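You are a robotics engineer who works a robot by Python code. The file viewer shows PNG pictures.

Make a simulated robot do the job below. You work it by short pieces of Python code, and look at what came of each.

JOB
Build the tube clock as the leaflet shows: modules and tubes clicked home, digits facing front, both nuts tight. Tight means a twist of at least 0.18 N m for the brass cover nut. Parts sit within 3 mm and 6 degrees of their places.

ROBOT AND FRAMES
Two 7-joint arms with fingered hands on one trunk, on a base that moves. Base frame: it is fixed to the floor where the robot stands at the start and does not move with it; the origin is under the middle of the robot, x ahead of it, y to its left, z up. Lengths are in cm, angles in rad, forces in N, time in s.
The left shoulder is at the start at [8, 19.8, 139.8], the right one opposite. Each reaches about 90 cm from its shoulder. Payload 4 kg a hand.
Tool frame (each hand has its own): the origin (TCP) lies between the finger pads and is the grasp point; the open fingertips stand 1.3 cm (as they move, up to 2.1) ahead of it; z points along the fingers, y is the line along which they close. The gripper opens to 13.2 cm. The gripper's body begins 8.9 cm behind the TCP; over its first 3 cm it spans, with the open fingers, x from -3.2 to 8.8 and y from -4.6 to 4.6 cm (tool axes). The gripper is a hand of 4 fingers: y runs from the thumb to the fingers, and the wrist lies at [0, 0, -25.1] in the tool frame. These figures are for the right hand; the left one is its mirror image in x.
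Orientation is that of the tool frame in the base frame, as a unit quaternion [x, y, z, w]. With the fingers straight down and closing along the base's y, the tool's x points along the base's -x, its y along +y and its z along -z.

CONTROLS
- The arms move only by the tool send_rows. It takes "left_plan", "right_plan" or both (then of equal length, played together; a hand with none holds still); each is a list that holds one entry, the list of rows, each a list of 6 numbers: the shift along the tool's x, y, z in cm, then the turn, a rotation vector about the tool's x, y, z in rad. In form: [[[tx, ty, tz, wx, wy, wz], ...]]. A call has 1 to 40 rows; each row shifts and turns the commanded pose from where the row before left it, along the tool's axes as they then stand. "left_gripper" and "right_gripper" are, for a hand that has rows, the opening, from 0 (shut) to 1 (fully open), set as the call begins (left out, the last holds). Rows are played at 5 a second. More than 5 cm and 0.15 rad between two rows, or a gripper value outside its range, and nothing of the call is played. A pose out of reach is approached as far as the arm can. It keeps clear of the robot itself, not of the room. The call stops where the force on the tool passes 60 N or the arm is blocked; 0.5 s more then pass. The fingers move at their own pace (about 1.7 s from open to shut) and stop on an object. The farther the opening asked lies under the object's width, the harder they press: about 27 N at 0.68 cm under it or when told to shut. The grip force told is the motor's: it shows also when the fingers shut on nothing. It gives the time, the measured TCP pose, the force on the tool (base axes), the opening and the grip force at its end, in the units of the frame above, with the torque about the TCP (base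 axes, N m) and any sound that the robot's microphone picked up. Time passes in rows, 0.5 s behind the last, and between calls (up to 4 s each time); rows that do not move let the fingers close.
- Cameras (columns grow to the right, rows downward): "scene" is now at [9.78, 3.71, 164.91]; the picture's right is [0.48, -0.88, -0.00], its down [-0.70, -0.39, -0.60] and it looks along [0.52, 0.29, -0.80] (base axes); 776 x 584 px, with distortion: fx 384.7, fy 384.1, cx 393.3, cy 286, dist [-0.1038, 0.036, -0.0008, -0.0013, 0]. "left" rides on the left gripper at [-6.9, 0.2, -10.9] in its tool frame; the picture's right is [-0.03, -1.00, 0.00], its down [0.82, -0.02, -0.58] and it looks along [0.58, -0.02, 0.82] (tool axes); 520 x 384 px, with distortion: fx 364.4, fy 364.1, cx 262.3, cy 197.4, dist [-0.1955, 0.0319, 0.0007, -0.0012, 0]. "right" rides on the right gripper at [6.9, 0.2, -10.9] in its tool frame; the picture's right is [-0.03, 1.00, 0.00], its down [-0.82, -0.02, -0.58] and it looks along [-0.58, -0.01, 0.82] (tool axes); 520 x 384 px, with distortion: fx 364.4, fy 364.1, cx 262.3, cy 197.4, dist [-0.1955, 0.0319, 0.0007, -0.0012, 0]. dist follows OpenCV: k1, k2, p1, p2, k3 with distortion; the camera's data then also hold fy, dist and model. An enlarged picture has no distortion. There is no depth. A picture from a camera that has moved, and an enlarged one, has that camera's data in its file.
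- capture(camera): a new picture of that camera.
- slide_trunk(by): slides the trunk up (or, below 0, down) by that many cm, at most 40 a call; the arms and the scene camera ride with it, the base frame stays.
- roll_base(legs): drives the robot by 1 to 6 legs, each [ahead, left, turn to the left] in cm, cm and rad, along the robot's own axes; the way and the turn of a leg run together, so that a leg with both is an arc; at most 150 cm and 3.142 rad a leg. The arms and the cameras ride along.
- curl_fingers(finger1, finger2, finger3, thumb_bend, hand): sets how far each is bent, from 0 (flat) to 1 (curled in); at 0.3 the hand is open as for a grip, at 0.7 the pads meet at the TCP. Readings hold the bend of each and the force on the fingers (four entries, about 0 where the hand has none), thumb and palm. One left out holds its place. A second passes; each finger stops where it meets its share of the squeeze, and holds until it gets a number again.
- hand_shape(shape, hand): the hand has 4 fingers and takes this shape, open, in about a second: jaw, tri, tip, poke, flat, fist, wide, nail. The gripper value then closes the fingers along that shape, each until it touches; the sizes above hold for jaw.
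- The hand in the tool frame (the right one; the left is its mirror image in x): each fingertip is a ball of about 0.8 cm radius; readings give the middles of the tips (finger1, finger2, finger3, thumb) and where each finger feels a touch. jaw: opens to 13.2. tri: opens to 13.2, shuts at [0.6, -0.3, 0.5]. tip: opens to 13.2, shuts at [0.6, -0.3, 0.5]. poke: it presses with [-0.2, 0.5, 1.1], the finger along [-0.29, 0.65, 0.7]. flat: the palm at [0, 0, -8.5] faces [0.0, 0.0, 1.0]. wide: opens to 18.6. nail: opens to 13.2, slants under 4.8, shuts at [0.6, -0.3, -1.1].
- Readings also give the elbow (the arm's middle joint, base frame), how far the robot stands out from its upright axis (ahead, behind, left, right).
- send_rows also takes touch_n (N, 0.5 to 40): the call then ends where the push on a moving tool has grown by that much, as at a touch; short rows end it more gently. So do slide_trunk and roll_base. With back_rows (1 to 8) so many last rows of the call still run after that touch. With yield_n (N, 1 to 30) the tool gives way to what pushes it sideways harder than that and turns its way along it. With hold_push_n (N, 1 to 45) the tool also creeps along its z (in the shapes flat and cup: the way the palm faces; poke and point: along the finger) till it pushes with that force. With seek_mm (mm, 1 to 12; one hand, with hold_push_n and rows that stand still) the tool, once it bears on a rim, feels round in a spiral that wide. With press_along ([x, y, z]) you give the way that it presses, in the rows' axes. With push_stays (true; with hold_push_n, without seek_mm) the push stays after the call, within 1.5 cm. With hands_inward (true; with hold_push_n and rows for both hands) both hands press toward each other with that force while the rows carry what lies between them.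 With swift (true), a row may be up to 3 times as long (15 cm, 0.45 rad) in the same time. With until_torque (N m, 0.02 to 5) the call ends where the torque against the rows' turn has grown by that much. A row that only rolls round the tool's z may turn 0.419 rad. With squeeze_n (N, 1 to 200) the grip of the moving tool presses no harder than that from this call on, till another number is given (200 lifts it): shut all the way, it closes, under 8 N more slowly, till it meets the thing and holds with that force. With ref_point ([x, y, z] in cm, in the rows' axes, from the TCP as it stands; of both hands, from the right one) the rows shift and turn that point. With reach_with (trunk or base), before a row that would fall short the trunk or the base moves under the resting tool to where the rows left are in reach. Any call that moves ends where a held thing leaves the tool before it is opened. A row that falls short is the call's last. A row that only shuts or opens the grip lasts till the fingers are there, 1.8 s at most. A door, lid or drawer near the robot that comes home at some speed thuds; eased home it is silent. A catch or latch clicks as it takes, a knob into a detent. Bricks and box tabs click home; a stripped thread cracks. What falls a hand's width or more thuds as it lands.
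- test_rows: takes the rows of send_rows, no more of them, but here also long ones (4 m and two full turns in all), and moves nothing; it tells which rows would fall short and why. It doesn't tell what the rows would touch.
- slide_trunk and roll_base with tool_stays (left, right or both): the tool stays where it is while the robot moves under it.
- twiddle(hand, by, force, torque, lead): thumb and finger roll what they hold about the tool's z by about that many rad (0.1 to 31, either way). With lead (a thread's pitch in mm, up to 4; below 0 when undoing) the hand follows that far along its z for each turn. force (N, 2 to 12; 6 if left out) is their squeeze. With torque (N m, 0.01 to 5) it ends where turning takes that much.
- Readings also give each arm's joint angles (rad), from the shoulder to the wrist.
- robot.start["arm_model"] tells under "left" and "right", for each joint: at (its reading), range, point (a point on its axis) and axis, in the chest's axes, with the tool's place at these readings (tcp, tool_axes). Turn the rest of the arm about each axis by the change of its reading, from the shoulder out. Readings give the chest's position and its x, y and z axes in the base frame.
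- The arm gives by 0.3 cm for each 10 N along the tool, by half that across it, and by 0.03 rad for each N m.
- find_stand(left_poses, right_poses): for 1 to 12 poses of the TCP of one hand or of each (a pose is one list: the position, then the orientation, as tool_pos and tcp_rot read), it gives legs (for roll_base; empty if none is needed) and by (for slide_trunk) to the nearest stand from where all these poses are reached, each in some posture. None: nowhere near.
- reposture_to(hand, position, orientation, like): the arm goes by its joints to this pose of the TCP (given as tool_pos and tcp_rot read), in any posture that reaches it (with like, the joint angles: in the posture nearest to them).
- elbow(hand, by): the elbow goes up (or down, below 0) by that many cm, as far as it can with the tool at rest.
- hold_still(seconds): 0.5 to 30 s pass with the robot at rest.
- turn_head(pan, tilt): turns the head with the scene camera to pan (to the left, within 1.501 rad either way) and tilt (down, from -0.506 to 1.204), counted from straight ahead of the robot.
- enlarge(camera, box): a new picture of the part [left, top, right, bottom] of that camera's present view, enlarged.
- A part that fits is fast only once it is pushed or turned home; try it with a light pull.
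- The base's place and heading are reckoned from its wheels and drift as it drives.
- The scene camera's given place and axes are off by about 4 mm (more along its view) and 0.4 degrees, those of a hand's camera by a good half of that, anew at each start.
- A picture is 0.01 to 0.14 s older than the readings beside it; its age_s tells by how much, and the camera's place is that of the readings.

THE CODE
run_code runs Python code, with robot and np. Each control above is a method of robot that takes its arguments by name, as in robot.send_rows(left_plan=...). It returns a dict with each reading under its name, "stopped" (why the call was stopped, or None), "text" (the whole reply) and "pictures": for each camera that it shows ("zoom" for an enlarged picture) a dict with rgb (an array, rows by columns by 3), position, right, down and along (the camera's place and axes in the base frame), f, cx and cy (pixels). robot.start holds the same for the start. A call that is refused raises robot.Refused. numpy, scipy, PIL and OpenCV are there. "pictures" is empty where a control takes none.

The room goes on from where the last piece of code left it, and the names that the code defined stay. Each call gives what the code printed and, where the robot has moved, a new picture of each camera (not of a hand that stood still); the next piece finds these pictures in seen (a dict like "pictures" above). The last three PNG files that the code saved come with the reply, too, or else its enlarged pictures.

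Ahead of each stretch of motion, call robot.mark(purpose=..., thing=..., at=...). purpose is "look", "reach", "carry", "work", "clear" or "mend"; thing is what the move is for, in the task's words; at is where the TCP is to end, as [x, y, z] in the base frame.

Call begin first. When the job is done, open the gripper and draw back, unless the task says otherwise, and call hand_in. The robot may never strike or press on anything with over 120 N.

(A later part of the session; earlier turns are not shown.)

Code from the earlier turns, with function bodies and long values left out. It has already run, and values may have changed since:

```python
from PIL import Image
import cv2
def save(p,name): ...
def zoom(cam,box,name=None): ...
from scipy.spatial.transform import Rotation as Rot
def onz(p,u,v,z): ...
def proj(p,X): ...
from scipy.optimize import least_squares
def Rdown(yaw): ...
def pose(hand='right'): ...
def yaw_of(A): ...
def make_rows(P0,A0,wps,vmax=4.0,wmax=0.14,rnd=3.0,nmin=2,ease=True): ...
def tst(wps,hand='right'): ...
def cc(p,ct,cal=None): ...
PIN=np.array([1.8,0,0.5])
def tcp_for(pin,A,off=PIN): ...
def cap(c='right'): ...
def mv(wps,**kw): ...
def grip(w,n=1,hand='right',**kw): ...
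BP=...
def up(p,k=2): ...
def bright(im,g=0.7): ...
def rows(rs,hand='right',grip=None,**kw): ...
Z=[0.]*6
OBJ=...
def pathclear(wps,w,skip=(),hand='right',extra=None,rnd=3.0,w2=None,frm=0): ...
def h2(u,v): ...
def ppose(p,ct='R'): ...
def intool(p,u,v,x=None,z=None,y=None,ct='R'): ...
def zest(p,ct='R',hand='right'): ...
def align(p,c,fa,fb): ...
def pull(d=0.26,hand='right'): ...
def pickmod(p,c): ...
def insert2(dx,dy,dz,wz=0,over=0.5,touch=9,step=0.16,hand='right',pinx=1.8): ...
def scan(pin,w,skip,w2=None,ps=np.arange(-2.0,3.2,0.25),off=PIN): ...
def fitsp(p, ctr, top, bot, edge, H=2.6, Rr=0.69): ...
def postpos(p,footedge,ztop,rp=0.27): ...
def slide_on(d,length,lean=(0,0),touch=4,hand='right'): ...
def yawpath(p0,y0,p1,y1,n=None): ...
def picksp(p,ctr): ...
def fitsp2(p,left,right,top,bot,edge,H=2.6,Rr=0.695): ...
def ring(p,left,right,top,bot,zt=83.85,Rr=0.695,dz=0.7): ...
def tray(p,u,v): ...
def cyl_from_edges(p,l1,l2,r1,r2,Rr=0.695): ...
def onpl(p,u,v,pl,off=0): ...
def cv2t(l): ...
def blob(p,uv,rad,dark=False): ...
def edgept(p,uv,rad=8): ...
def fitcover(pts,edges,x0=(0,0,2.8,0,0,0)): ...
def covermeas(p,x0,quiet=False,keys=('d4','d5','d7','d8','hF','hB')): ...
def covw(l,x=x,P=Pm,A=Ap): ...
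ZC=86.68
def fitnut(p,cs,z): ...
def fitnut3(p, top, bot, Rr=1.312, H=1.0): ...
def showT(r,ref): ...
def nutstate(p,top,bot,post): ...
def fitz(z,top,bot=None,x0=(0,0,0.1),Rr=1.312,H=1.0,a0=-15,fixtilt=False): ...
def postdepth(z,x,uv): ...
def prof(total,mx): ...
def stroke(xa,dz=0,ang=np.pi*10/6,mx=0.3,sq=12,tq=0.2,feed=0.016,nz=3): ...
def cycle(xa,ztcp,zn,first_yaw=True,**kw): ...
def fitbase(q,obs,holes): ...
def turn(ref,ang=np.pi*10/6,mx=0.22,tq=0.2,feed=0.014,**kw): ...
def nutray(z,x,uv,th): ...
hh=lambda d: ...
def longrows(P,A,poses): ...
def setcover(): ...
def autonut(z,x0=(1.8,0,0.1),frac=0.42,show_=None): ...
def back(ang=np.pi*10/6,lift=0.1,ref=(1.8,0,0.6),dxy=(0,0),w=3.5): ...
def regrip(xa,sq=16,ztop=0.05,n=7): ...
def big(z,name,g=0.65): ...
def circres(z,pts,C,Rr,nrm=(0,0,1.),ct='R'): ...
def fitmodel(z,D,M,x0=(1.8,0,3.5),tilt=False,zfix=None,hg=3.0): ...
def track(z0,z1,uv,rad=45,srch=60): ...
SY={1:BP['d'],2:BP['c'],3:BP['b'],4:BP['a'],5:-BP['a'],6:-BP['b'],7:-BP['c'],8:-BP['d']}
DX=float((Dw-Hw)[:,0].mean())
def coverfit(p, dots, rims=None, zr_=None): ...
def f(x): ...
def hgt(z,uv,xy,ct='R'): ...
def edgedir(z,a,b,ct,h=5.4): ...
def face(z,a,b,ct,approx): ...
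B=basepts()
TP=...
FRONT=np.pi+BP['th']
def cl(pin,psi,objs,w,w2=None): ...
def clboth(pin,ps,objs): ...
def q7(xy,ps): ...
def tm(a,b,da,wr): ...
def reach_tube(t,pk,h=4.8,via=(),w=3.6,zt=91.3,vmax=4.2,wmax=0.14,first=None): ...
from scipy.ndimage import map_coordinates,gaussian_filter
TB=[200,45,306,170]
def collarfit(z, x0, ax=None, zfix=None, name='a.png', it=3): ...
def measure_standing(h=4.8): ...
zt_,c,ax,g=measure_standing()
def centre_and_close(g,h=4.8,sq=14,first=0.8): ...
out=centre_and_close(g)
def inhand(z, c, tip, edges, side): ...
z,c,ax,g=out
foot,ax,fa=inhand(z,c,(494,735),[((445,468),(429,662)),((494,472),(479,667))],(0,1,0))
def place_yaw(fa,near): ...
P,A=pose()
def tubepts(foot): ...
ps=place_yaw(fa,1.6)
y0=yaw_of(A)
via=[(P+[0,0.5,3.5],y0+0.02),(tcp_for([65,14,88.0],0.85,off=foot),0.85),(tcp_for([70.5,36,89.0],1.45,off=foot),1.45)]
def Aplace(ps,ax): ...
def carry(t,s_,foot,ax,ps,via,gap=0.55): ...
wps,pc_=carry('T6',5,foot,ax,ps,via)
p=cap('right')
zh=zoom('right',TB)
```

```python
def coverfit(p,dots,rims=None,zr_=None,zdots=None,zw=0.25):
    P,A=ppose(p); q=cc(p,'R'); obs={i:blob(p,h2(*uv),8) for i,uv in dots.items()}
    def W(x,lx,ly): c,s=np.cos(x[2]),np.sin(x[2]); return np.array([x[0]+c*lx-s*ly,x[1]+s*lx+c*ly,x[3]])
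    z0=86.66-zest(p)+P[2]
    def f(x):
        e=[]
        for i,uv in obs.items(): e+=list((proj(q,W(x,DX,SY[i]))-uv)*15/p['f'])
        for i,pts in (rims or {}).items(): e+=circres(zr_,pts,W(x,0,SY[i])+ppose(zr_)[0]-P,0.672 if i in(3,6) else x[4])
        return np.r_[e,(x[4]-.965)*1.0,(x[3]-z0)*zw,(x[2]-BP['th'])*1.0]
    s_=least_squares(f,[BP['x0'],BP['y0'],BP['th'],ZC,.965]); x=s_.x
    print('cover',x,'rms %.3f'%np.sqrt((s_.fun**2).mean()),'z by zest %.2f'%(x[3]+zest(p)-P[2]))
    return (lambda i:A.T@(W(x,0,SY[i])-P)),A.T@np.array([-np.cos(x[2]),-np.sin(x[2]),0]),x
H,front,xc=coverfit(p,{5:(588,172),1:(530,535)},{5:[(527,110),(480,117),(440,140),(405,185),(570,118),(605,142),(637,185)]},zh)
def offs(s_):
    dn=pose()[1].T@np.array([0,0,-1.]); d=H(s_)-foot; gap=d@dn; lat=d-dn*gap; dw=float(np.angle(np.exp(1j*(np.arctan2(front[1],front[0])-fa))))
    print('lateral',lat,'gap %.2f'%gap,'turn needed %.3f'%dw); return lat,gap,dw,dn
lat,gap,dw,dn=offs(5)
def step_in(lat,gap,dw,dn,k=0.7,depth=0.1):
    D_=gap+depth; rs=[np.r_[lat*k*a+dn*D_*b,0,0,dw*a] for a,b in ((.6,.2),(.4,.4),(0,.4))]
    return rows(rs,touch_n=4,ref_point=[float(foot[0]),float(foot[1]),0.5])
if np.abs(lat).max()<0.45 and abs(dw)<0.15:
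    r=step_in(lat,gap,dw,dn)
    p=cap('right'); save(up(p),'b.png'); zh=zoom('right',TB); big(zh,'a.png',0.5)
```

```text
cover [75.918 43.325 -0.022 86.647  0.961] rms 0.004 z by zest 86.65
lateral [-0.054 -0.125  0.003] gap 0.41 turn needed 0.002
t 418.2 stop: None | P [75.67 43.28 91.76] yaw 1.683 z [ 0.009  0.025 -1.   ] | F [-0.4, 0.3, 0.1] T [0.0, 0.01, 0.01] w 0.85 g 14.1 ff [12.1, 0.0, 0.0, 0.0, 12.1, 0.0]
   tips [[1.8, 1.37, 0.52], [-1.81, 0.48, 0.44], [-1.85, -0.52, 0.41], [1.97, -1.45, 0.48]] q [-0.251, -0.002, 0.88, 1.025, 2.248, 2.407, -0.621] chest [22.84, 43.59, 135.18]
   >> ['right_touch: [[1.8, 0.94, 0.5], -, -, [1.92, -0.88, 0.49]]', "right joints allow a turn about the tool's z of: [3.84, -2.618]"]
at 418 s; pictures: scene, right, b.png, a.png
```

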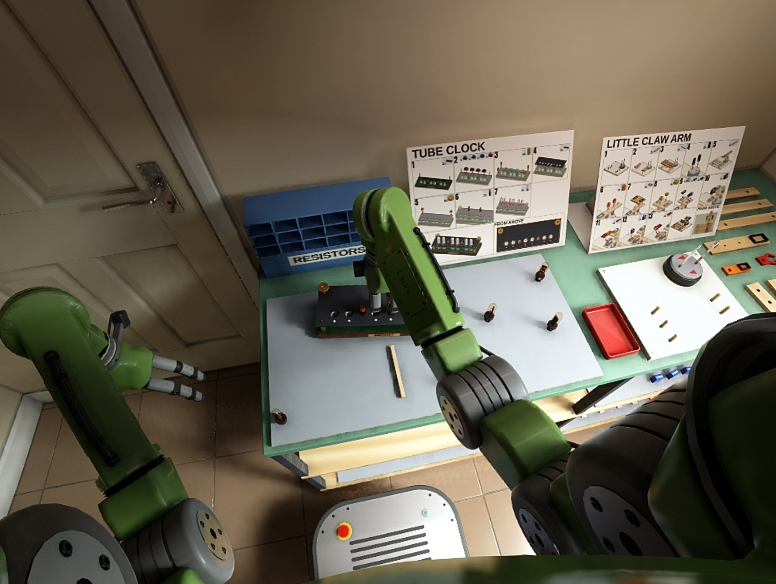

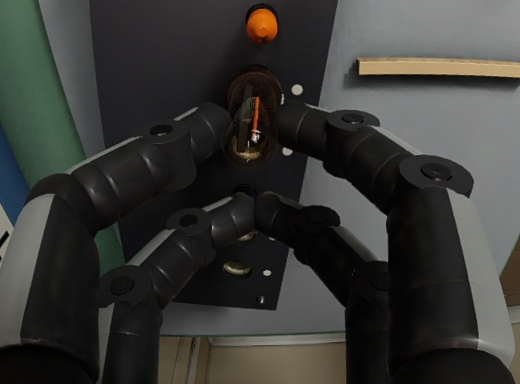

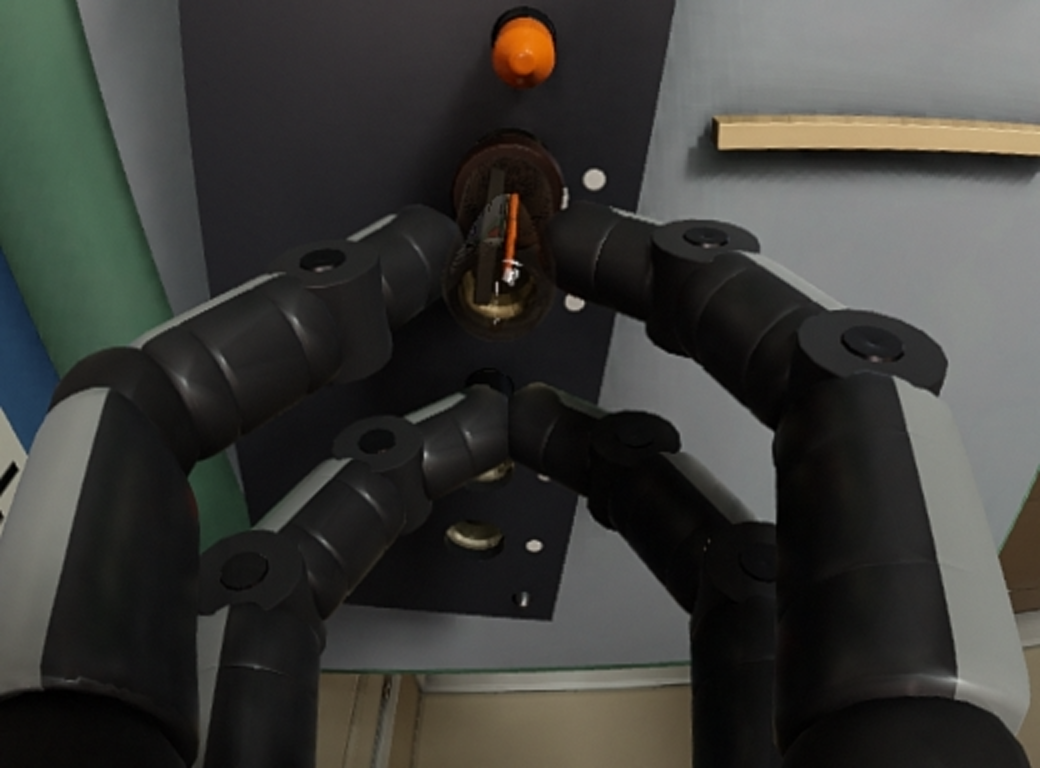

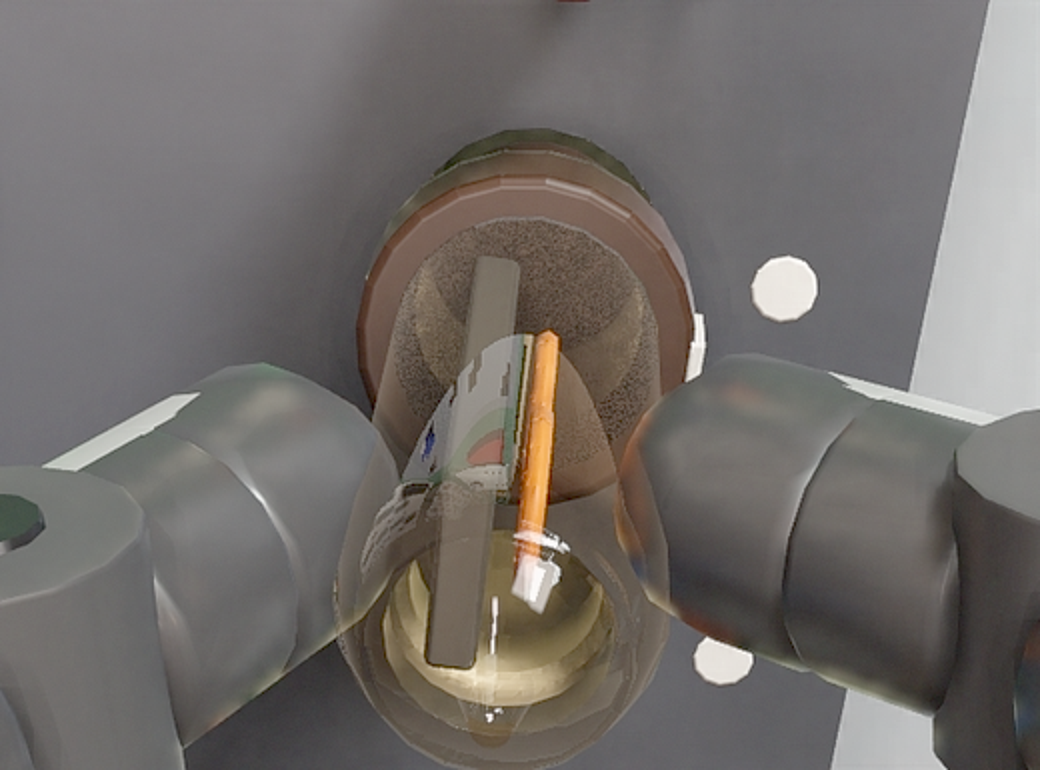

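```python
H,front,xc=coverfit(p,{5:(594,179),1:(534,546)},{5:[(540,128),(495,135),(450,160),(590,140),(628,168)]},zh)
lat,gap,dw,dn=offs(5)
def press(lat,gap,dw,dn,k=0.8,touch=10,over=0.45):
    D_=gap+1.52+over; n=int(np.ceil((D_-0.2)/0.15))
    rs=[np.r_[lat*k*.6+dn*0.06,0,0,dw*.6],np.r_[lat*k*.4+dn*0.14,0,0,dw*.4]]+[np.r_[dn*(D_-0.2)/n,0,0,0]]*n
    return rows(rs,touch_n=touch,ref_point=[float(foot[0]),float(foot[1]),0.5])
if np.abs(lat).max()<0.25 and abs(dw)<0.06:
    robot.mark(purpose='work',thing='digit tube',at=[75.65,43.3,90.3])
    r=press(lat,gap,dw,dn)
    p=cap('right'); save(up(p),'b.png'); zh=zoom('right',TB); big(zh,'a.png',0.5); print(zest(p))
```

```text
cover [75.874 43.378 -0.021 86.627  0.96 ] rms 0.004 z by zest 86.63
lateral [-0.062 -0.013  0.002] gap -0.06 turn needed 0.001
t 421.2 stop: None | P [75.61 43.37 90.26] yaw 1.684 z [ 0.012  0.022 -1.   ] | F [-1.2, -2.9, 8.4] T [-0.16, 0.0, -0.02] w 0.93 g 14.4 ff [15.6, 0.0, 0.0, 0.0, 13.8, 0.0]
   tips [[1.8, 1.37, 0.52], [-1.81, 0.48, 0.44], [-1.85, -0.52, 0.41], [1.97, -1.45, 0.48]] q [-0.255, 0.01, 0.829, 1.031, 2.283, 2.351, -0.579] chest [22.8, 43.47, 135.13]
   >> ['right_touch: [[1.82, 0.74, 0.51], -, -, [1.88, -0.85, 0.38]]', "right joints allow a turn about the tool's z of: [3.665, -2.618]", 'heard: snap']
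90.29070641266992
at 421 s; pictures: scene, right, b.png, a.png
```

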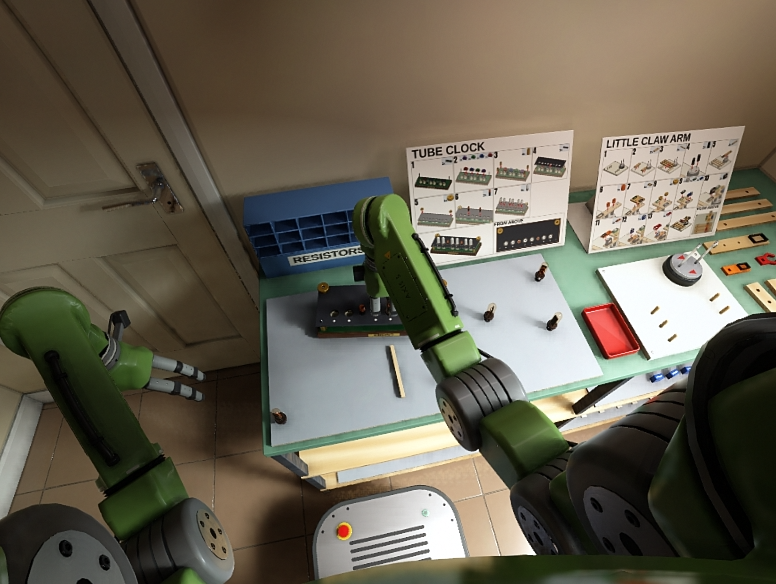

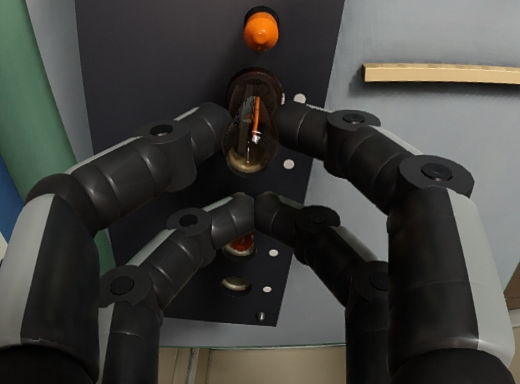

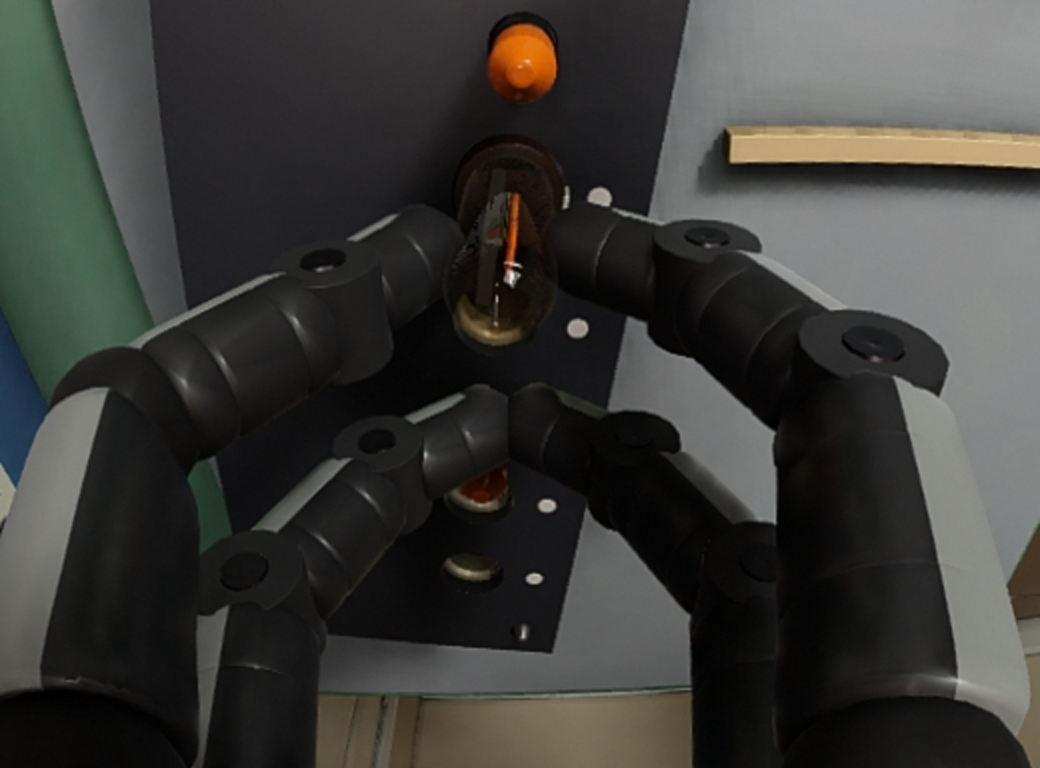

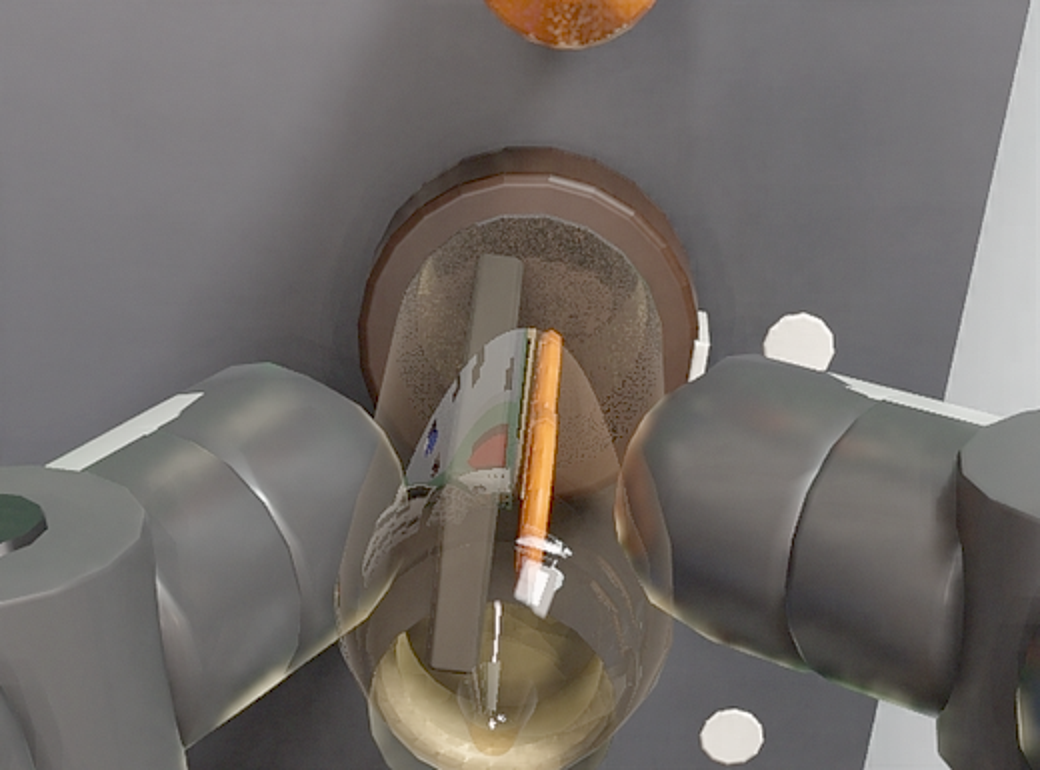

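```python
r=pull(0.68)
p=cap('right'); H,front,xc=coverfit(p,{4:(577,326),2:(547,504),1:(534,577)}); print(H(5)-foot)
s=cap('scene'); q=cc(s,'S')
a=onz(q,416,268,80.9); b=onz(q,565,247,80.9); print(a,b)
n=np.cross(b-a,[0,0,1.]); n/=np.linalg.norm(n); print('T4 to leaflet foot',(np.r_[TP['T4'],80.9]-a)@n)
```

```text
t 422.4 stop: None | P [75.61 43.39 90.6 ] yaw 1.681 z [ 0.007  0.026 -1.   ] | F [-1.0, -1.8, -3.7] T [0.07, 0.0, -0.02] w 0.77 g 14.1 ff [12.7, 0.0, 0.1, 0.0, 11.6, 0.0]
   tips [[1.8, 1.37, 0.52], [-1.81, 0.48, 0.44], [-1.85, -0.52, 0.41], [1.97, -1.45, 0.48]] q [-0.253, 0.005, 0.84, 1.033, 2.279, 2.363, -0.59] chest [22.98, 43.51, 135.21]
   >> ['right_touch: [[1.79, 0.92, 0.47], -, -, [1.98, -0.89, 0.52]]', "right joints allow a turn about the tool's z of: [3.84, -2.618]"]
PULL [-0.54, -2.06, -3.65]
cover [75.854 43.288 -0.02  86.609  0.965] rms 0.002 z by zest 86.66
[-0.012 -0.048 -1.293]
[91.733 34.278 80.9  ] [96.636 -7.018 80.9  ]
T4 to leaflet foot 8.894966789061613
at 422 s; pictures: scene
```

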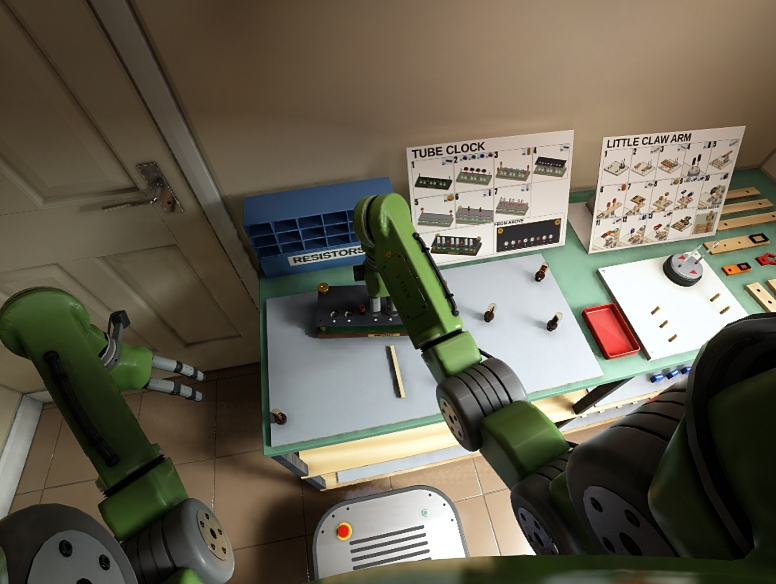

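```python
def placed(s_): OBJ['tube%d'%s_]=(*B['s%d'%s_][:2],0.95,91.6); OBJ['tip%d'%s_]=(*B['s%d'%s_][:2],0.3,92.3)
def letgo():
    P,A=pose(); dn=A.T@np.array([0,0,-1.])
    robot.mark(purpose='clear',thing='digit tube',at=[float(P[0]),float(P[1]),float(P[2]+3)])
    return rows([Z,np.r_[-dn*0.1,0,0,0],np.r_[-dn*1.0,0,0,0],np.r_[-dn*1.8,0,0,0]],grip=3.2)
def yawvia(pts,y0,y1,off=PIN):
    # pts: list of (xyz of pinch, fraction of the turn)
    return [(tcp_for(p,y0+(y1-y0)*f,off=off),y0+(y1-y0)*f) for p,f in pts]
placed(5); r=letgo(); P,A=pose(); y0=yaw_of(A); pk=-1.82
via=yawvia([([76.0,41,94.6],0.02),([78,30,94.6],0.3),([82,16,93.5],0.62),([85.5,6,92.3],0.92)],y0,pk)
wps,pc_=reach_tube('T4',pk,via=via)
if pc_[0][0]>0.45:
    robot.mark(purpose='reach',thing='digit tube',at=[float(v) for v in wps[-1][0]])
    P,A=pose(); rs,_=make_rows(P,A,[(p_,Rdown(a)) for p_,a in wps],vmax=3.0,wmax=0.24,rnd=2.0); print(len(rs),np.round(rs[-4:],2))
    t=robot.test_rows(right_plan=[rs])['text']; print(t[:60])
    if t.startswith('every row'):
        r=rows(rs,grip=3.6,swift=True)
        zt_,c,ax,g=measure_standing()
```

```text
t 425.1 stop: None | P [75.48 43.45 93.58] yaw 1.681 z [ 0.009  0.025 -1.   ] | F [0.2, 0.0, 0.6] T [-0.01, 0.0, 0.01] w 3.21 g 0.0 ff [0.1, 0.0, 0.0, 0.1, 0.1, 0.0]
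   tips [[1.82, 2.46, 0.45], [-1.77, 2.39, 0.48], [-1.72, -2.4, 0.57], [1.93, -2.4, 0.47]] q [-0.255, -0.01, 0.939, 1.009, 2.197, 2.475, -0.668] chest [22.83, 43.56, 135.14]
   >> ["right joints allow a turn about the tool's z of: [4.014, -2.618]"]
[(0.75, 'T4'), (1.5, 'tip5'), (1.8, 'tube5'), (4.38, 'lamp6')] ('every row is in reach', 28)
20 [[-2.29  0.25  0.71  0.    0.    0.21]
 [-0.86  0.29  2.34  0.    0.    0.1 ]
 [-0.    0.    2.29  0.    0.    0.  ]
 [ 0.    0.    1.14  0.    0.    0.  ]]
every row is in reach
right fingertips at the last pose, as 
t 430.0 stop: None | P [86.18  1.67 86.55] yaw -1.817 z [ 0.004  0.001 -1.   ] | F [0.3, -0.5, 0.3] T [0.01, 0.01, 0.01] w 3.59 g 0.1 ff [0.0, 0.0, 0.1, 0.0, 0.1, 0.1]
   tips [[1.81, 2.58, 0.48], [-1.86, 2.54, 0.45], [-1.91, -2.59, 0.51], [1.91, -2.58, 0.56]] q [0.565, 0.826, -0.052, 0.834, 2.505, 1.953, 2.334] chest [22.99, 43.31, 135.16]
   >> ["right joints allow a turn about the tool's z of: [0.524, -5.411]"]
collar top [ 1.663 -0.316  3.903] med res px 0.73
collar top [ 1.667 -0.315  3.889] med res px 0.72
grip pt [ 1.66  -0.301  1.129]
at 430 s; pictures: scene, right, a.png
```

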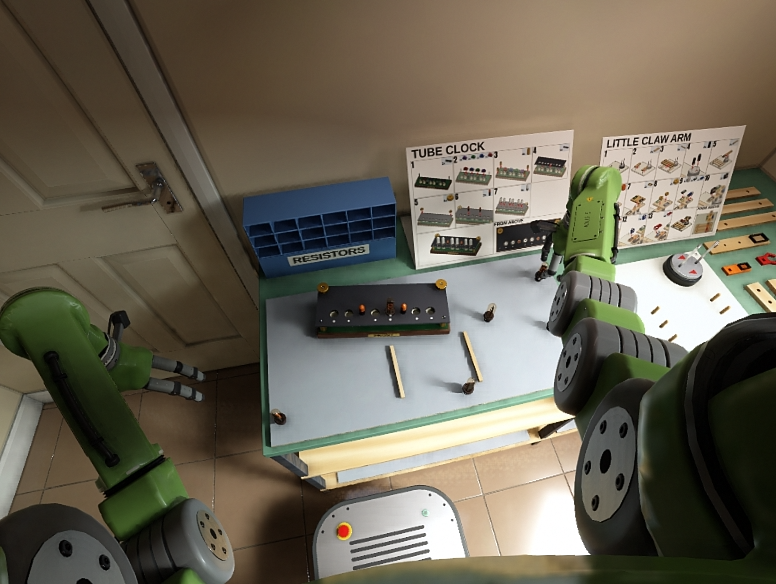

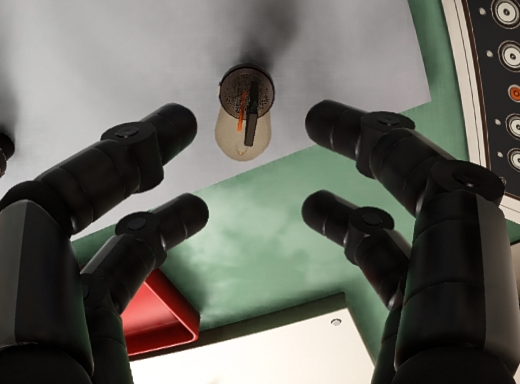

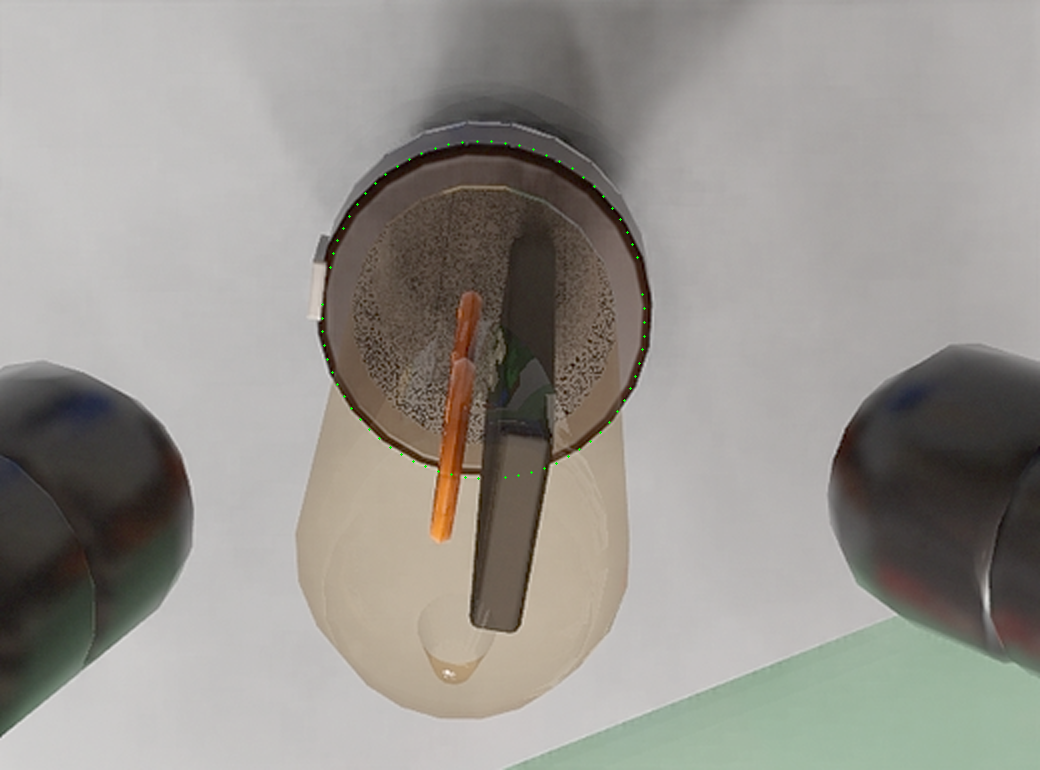

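```python
def collarfit(z,x0,ax=None,zfix=None,name='a.png',it=3):
    P,A=ppose(z); q=cc(z,'R'); ax=A.T@np.array([0,0,1.]) if ax is None else ax
    u=np.cross([0,1.,0],ax); u/=np.linalg.norm(u); u*=np.sign(u[0]); v=np.cross(ax,u); v*=np.sign(v[1])
    g=gaussian_filter(cv2.cvtColor(z['rgb'],cv2.COLOR_RGB2GRAY).astype(float),0.6)**0.6
    an=np.radians(np.arange(-175,180,4.)); hs=np.where(np.abs(an)<np.radians(78),-0.55,-0.04)
    def pts(x,hs=hs): return proj(q,P+(x[:3]+1.145*(np.outer(np.cos(an),u)+np.outer(np.sin(an),v))+np.outer(hs,ax))@A.T)
    x=np.array(x0,float); far=np.abs(an)>np.radians(72)
    for k in range(it):
        U=pts(x); n=U-U.mean(0); n/=np.linalg.norm(n,axis=1)[:,None]; rr=(30,7,4)[k]; t=np.arange(-rr,rr+.1,0.5)
        S=np.array([map_coordinates(g,[(U[i,1]+t*n[i,1]),(U[i,0]+t*n[i,0])],order=1) for i in range(len(an))]); G=np.gradient(S,axis=1)
        j=G.argmax(1); wt=np.clip(G.max(1)/np.median(G.max(1)),0,1)*(far if k<2 else 1); E=U+t[j][:,None]*n
        free=(zfix is None and k==2)
        f=lambda y:((pts(np.r_[y[:2],y[2] if free else x0[2]])-E)*n).sum(1)*wt
        s_=least_squares(f,x,loss='cauchy',f_scale=(2,0.7,0.5)[k]); x=s_.x.copy()
        if not free: x[2]=x0[2]
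    im=cv2.resize(bright(z['rgb'],0.6),None,fx=2,fy=2,interpolation=cv2.INTER_CUBIC)
    for a in pts(x): cv2.circle(im,(int(round(a[0]*2+.5)),int(round(a[1]*2+.5))),1,(0,255,0),-1)
    if name: Image.fromarray(im).save(name)
    print('collar top',x,'med res px %.2f'%np.median(np.abs(s_.fun))); return x,ax
def measure_standing(h=4.8):
    z=zoom('right',TB); zc=zest(z)-81.07-2.04
    c1,_=collarfit(z,[1.8,0,zc],name=None)
    if abs(c1[2]-zc)<0.2: zc=(zc+c1[2])/2
    c,ax=collarfit(z,[c1[0],c1[1],zc],zfix=zc); g=c+ax*(h-2.04); print('grip pt',g); return z,c,ax,g
zt_,c,ax,g=measure_standing(); P,A=ppose(zt_); print('tip pred',proj(cc(zt_,'R'),P+A@(c+ax*(7.07-2.04)))*2+.5)
```

```text
collar top [ 1.898 -0.28   3.405] med res px 0.15
collar top [ 1.889 -0.282  3.427] med res px 0.18
grip pt [ 1.882 -0.268  0.667]
tip pred [451.251 670.768]
at 430 s; pictures: a.png
```

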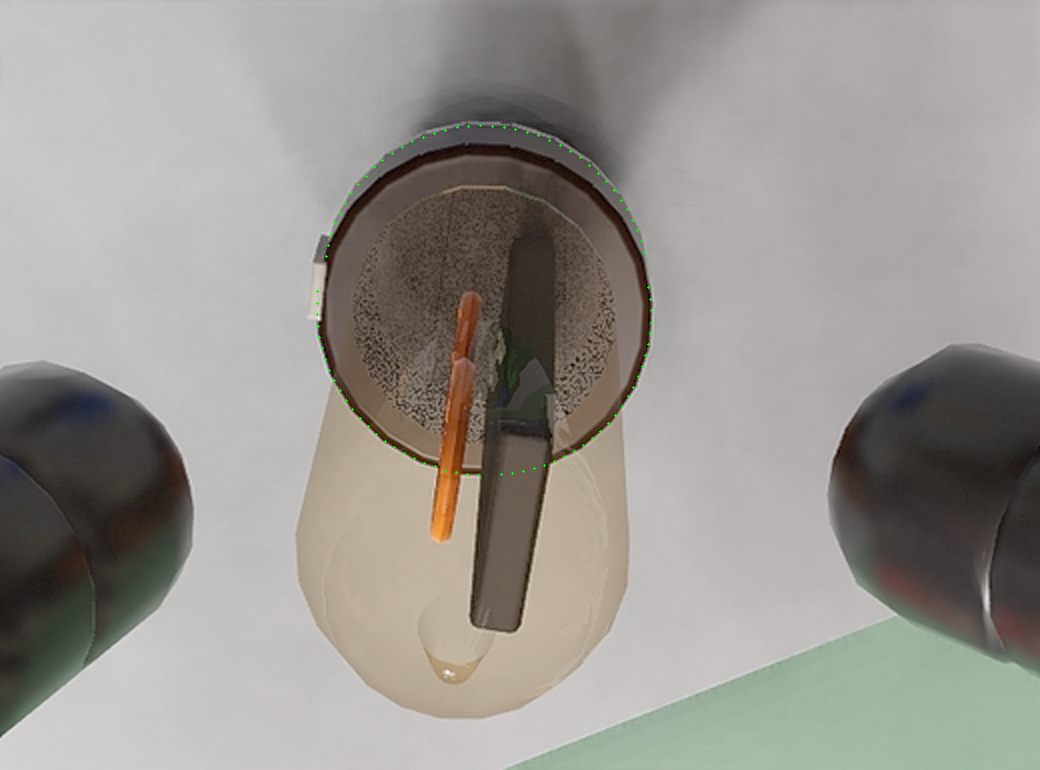

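```python
out=centre_and_close(g,first=0.75)
```

```text
t 430.7 stop: None | P [85.92  1.84 86.42] yaw -1.817 z [ 0.002  0.001 -1.   ] | F [0.0, 0.9, 0.5] T [-0.03, -0.01, -0.02] w 2.92 g 0.1 ff [0.0, 0.1, 0.0, 0.0, 0.0, 0.0]
   tips [[1.73, 1.96, 0.46], [-1.83, 2.07, 0.35], [-1.84, -2.05, 0.43], [1.88, -2.18, 0.53]] q [0.564, 0.808, -0.045, 0.852, 2.499, 1.962, 2.328] chest [22.98, 43.32, 135.16]
   >> ["right joints allow a turn about the tool's z of: [0.524, -5.411]"]
collar top [1.71  0.009 3.235] med res px 0.22
collar top [1.699 0.008 3.261] med res px 0.20
grip pt [1.693 0.021 0.501]
t 431.1 stop: None | P [86.01  1.88 86.23] yaw -1.817 z [ 0.004 -0.002 -1.   ] | F [-0.1, 0.5, -0.4] T [0.0, 0.0, 0.01] w 2.7 g 0.1 ff [0.0, 0.0, 0.1, 0.0, 0.0, 0.0]
   tips [[1.8, 2.13, 0.51], [-1.77, 2.06, 0.54], [-1.81, -2.05, 0.52], [1.88, -2.18, 0.53]] q [0.564, 0.812, -0.049, 0.848, 2.503, 1.958, 2.33] chest [22.99, 43.31, 135.16]
   >> ["right joints allow a turn about the tool's z of: [0.524, -5.411]"]
collar top [ 1.734 -0.019  3.22 ] med res px 0.15
collar top [ 1.744 -0.018  3.195] med res px 0.14
grip pt [ 1.739 -0.006  0.436]
t 431.6 stop: None | P [85.87  1.83 86.31] yaw -1.817 z [ 0.002  0.001 -1.   ] | F [0.0, 0.1, 0.5] T [0.05, -0.04, 0.01] w 2.7 g 0.1 ff [0.0, 0.0, 0.0, 0.0, 0.1, 0.0]
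   tips [[1.8, 2.13, 0.51], [-1.89, 2.19, 0.48], [-1.81, -2.05, 0.52], [1.88, -2.18, 0.53]] q [0.565, 0.808, -0.047, 0.85, 2.501, 1.96, 2.328] chest [22.99, 43.32, 135.16]
   >> ["right joints allow a turn about the tool's z of: [0.524, -5.411]"]
collar top [ 1.777 -0.024  3.215] med res px 0.10
collar top [ 1.778 -0.023  3.21 ] med res px 0.08
grip pt [ 1.774 -0.008  0.45 ]
t 433.6 stop: None | P [85.89  1.83 86.31] yaw -1.817 z [ 0.003 -0.    -1.   ] | F [0.2, 0.7, -0.3] T [-0.02, 0.01, 0.02] w 0.81 g 6.0 ff [5.2, 0.0, 0.0, 0.0, 5.0, 0.0]
   tips [[1.85, 1.54, 0.47], [-1.73, 0.55, 0.53], [-1.77, -0.69, 0.57], [1.97, -1.32, 0.48]] q [0.565, 0.808, -0.047, 0.85, 2.501, 1.96, 2.328] chest [23.0, 43.31, 135.16]
   >> ['right_touch: [[1.77, 1.0, 0.42], -, -, [1.98, -0.77, 0.5]]', "right joints allow a turn about the tool's z of: [0.524, -5.411]"]
t 434.3 stop: None | P [85.89  1.83 86.31] yaw -1.817 z [ 0.003 -0.    -1.   ] | F [-0.2, -0.3, 0.4] T [0.0, 0.02, 0.01] w 0.73 g 13.8 ff [12.1, 0.2, 0.0, 0.0, 12.2, 0.1]
   tips [[1.79, 1.56, 0.52], [-1.78, 0.47, 0.5], [-1.87, -0.67, 0.34], [1.97, -1.32, 0.48]] q [0.565, 0.808, -0.047, 0.85, 2.501, 1.96, 2.328] chest [22.99, 43.31, 135.16]
   >> ['right_touch: [[1.78, 1.02, 0.48], -, -, [1.9, -0.81, 0.53]]', "right joints allow a turn about the tool's z of: [0.524, -5.411]"]
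collar top [1.839 0.121 3.128] med res px 0.24
collar top [1.826 0.119 3.167] med res px 0.31
grip pt [1.821 0.134 0.407]
at 434 s; pictures: scene, right, a.png
```

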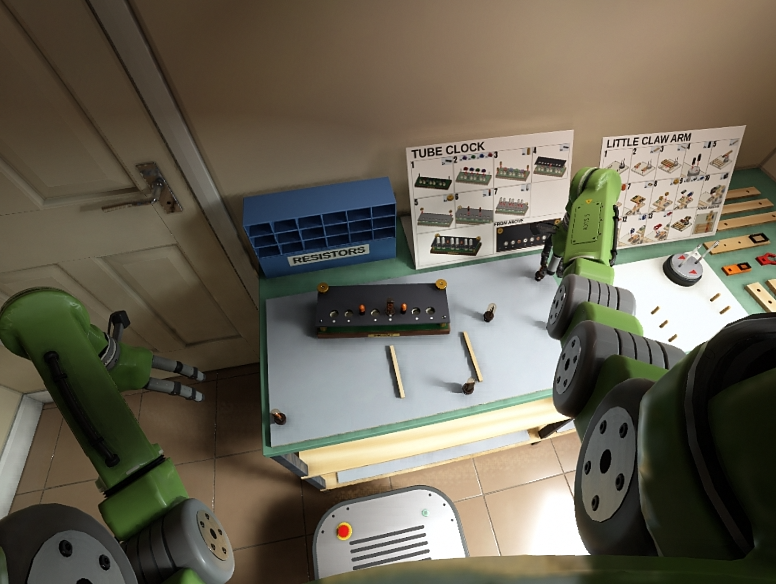

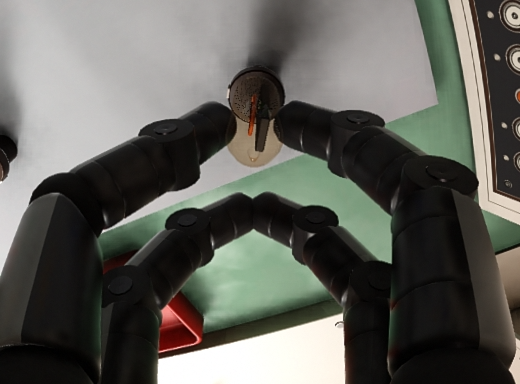

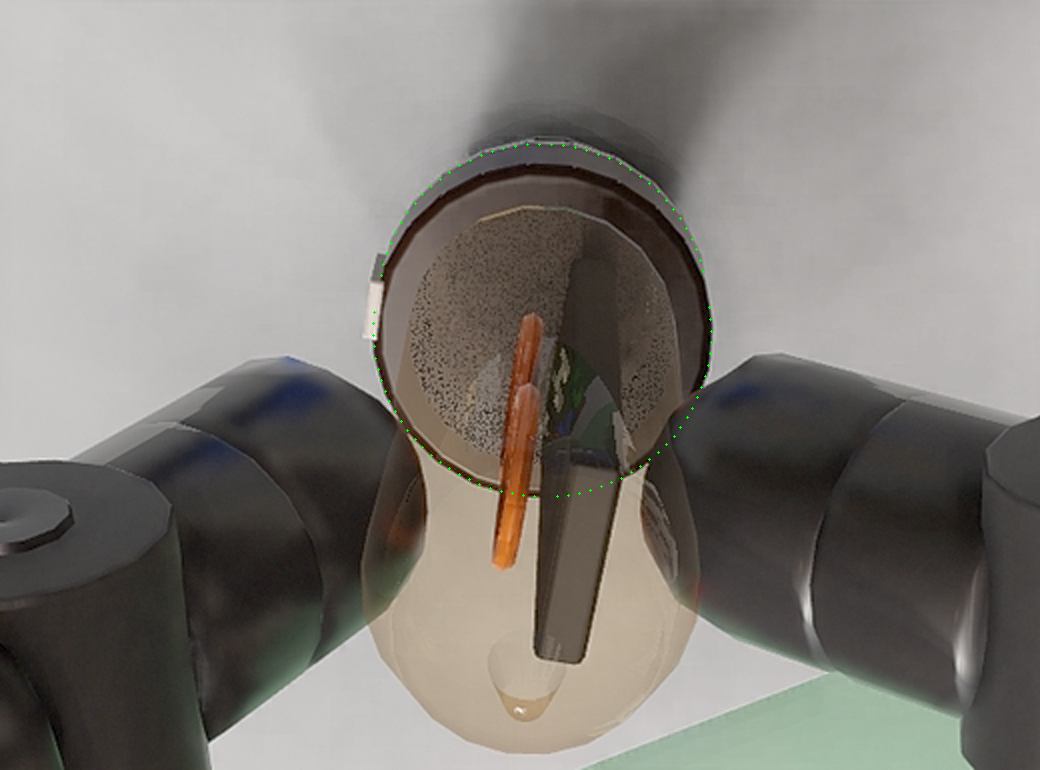

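```python
z,c,ax,g=out
foot,ax,fa=inhand(z,c,(523,708),[((619,470),(585,660)),((568,462),(535,655))],(0,-1,0))
P,A=pose(); y0=yaw_of(A); ps=place_yaw(fa,-1.4); print('place yaw',ps)
via=[(P+[0,0.3,4.0],y0)]+yawvia([([83,13,89.0],0.35),([77,31,89.5],0.95)],y0,ps,off=foot)
wps,pc_=carry('T4',7,foot,ax,ps,via)
if pc_[0][0]>0.45:
    del OBJ['T4']
    robot.mark(purpose='carry',thing='digit tube',at=[float(v) for v in wps[-1][0]-[0,0,2.05]])
    r=mv(wps,vmax=3.5,rnd=2.0)
    p=cap('right'); save(up(p),'b.png'); zh=zoom('right',TB); big(zh,'a.png',0.5)
```

```text
axis [-0.005 -0.004 -1.   ] foot [1.836 0.127 5.207] grip [1.814 0.109 0.5  ] facing in tool [-1.387 -1.38 ] edge len 1.18
place yaw -1.4027097782837545
[(0.55, 'cov-1_-7'), (0.55, 'cov2_-7'), (0.63, 'cov-1_-5'), (1.22, 'lamp6b')] ('every row is in reach', 12)
t 438.0 stop: None | P [76.1  34.16 92.34] yaw -1.402 z [-0.003 -0.003 -1.   ] | F [0.7, 0.0, -0.5] T [-0.02, -0.01, 0.0] w 0.73 g 13.7 ff [12.1, 0.0, 0.0, 0.1, 12.1, 0.0]
   tips [[1.79, 1.56, 0.52], [-1.78, 0.47, 0.5], [-1.87, -0.67, 0.34], [1.97, -1.32, 0.48]] q [-0.065, 0.112, 0.506, 1.426, 1.897, 2.803, 1.941] chest [22.95, 43.63, 135.18]
   >> ['right_touch: [[1.81, 1.04, 0.5], -, -, [1.94, -0.76, 0.39]]', "right joints allow a turn about the tool's z of: [1.047, -5.411]"]
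at 438 s; pictures: scene, right, b.png, a.png
```

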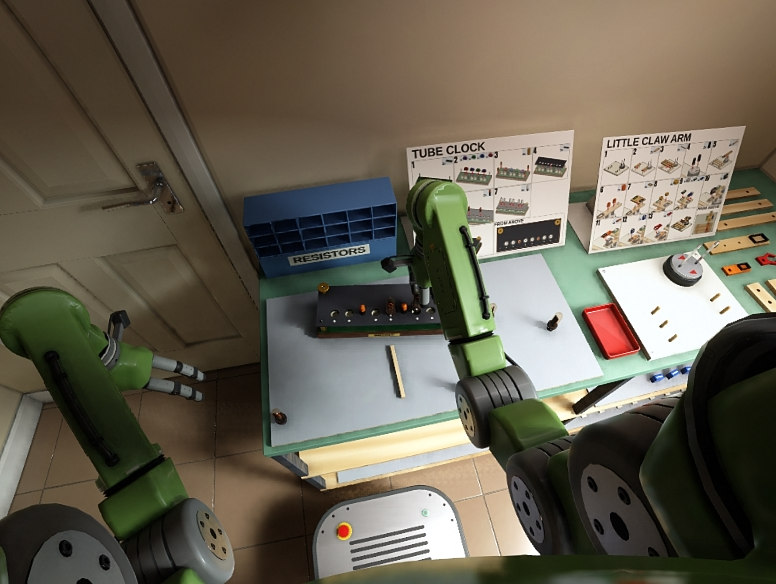

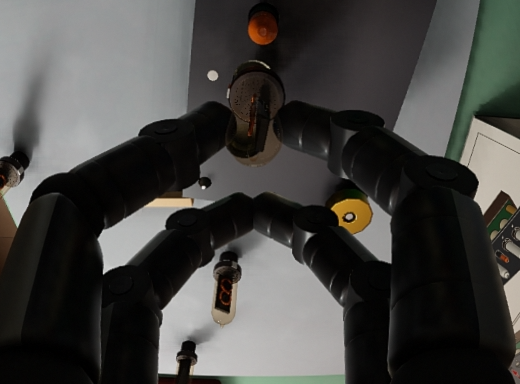

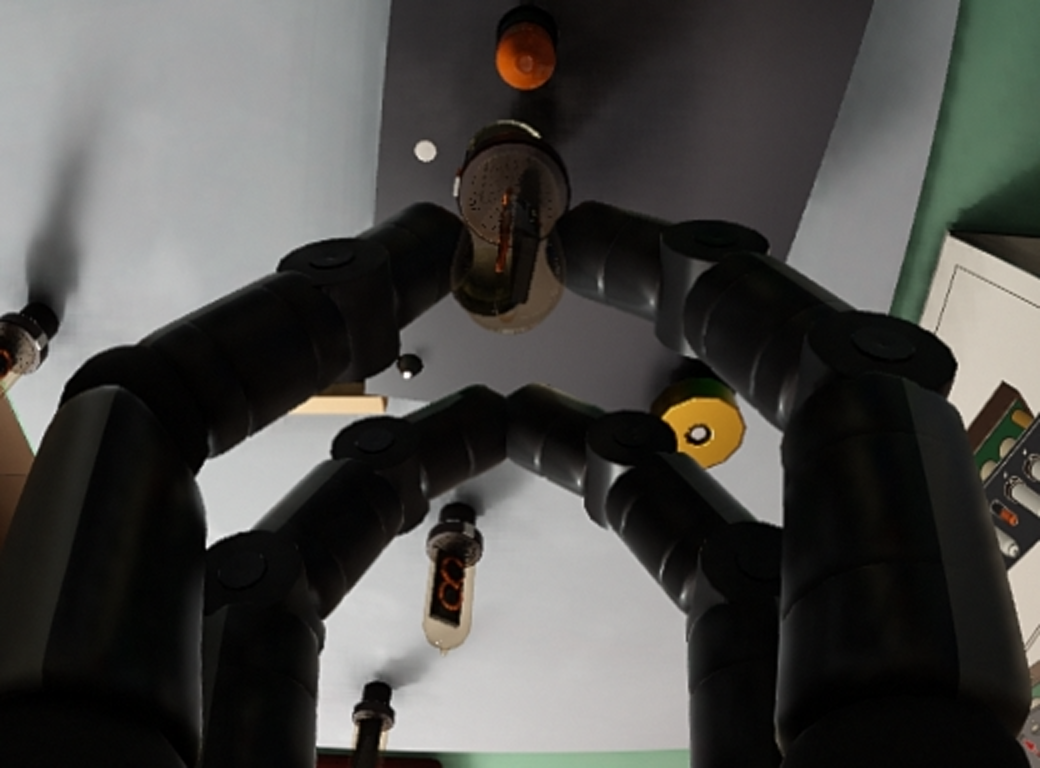

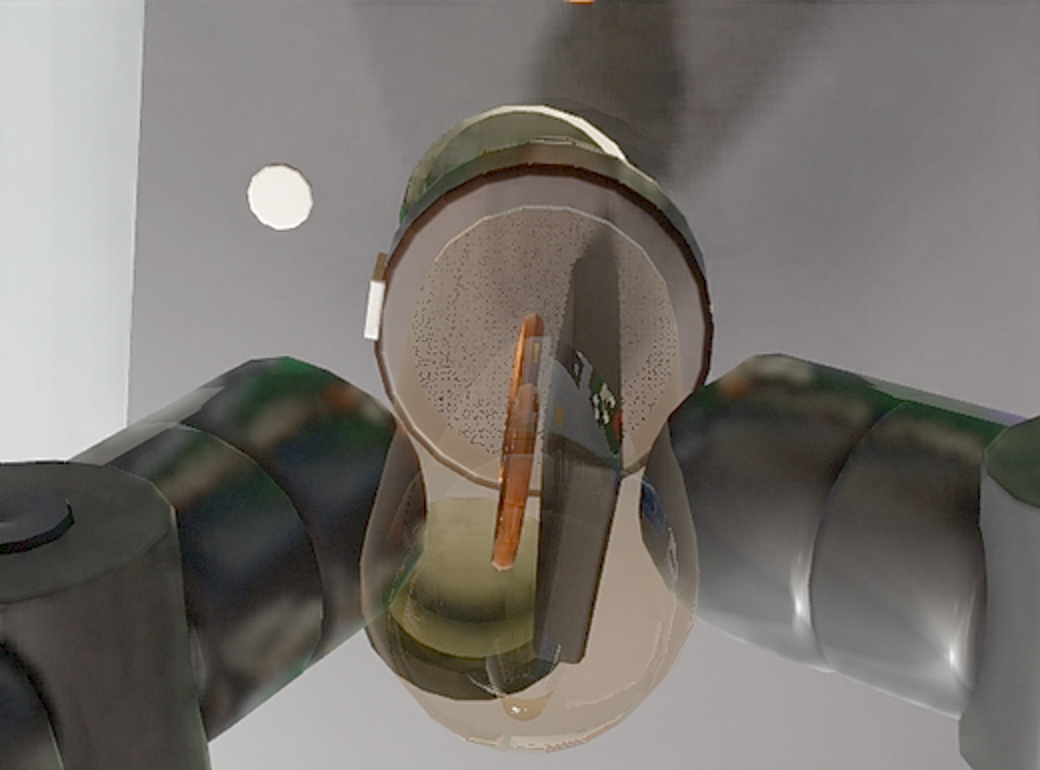

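```python
H,front,xc=coverfit(p,{7:(425,151)},{7:[(525,105),(480,112),(440,138),(412,175),(401,212),(570,114),(605,138),(627,160)],8:[(497,699),(445,690),(405,668),(540,682)]},zh)
q=cc(p,'R'); e1=onz(q,*h2(391,5),xc[3]); e2=onz(q,*h2(375,220),xc[3]); print('edge heading',np.arctan2(*(e1-e2)[1::-1])-np.pi/2)
lat,gap,dw,dn=offs(7)
if np.abs(lat).max()<0.45 and abs(dw)<0.15:
    r=step_in(lat,gap,dw,dn,k=0.75)
    p=cap('right'); save(up(p),'b.png'); zh=zoom('right',TB); big(zh,'a.png',0.5)
```

```text
cover [75.607 43.28   0.005 86.739  0.948] rms 0.012 z by zest 86.67
edge heading -0.017118130102383278
lateral [-0.051 -0.195  0.001] gap 0.53 turn needed -0.023
t 439.0 stop: None | P [75.89 34.04 91.57] yaw -1.384 z [-0.005 -0.006 -1.   ] | F [0.7, -0.2, 0.1] T [-0.01, 0.02, 0.0] w 0.73 g 14.0 ff [12.2, 0.0, 0.0, 0.1, 12.2, 0.0]
   tips [[1.79, 1.56, 0.52], [-1.78, 0.47, 0.5], [-1.87, -0.67, 0.34], [1.97, -1.32, 0.48]] q [-0.063, 0.108, 0.483, 1.428, 1.957, 2.735, 1.983] chest [22.87, 43.55, 135.45]
   >> ['right_touch: [[1.74, 0.95, 0.47], -, -, [1.93, -0.76, 0.57]]', "right joints allow a turn about the tool's z of: [1.047, -5.411]"]
at 439 s; pictures: scene, right, b.png, a.png
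```

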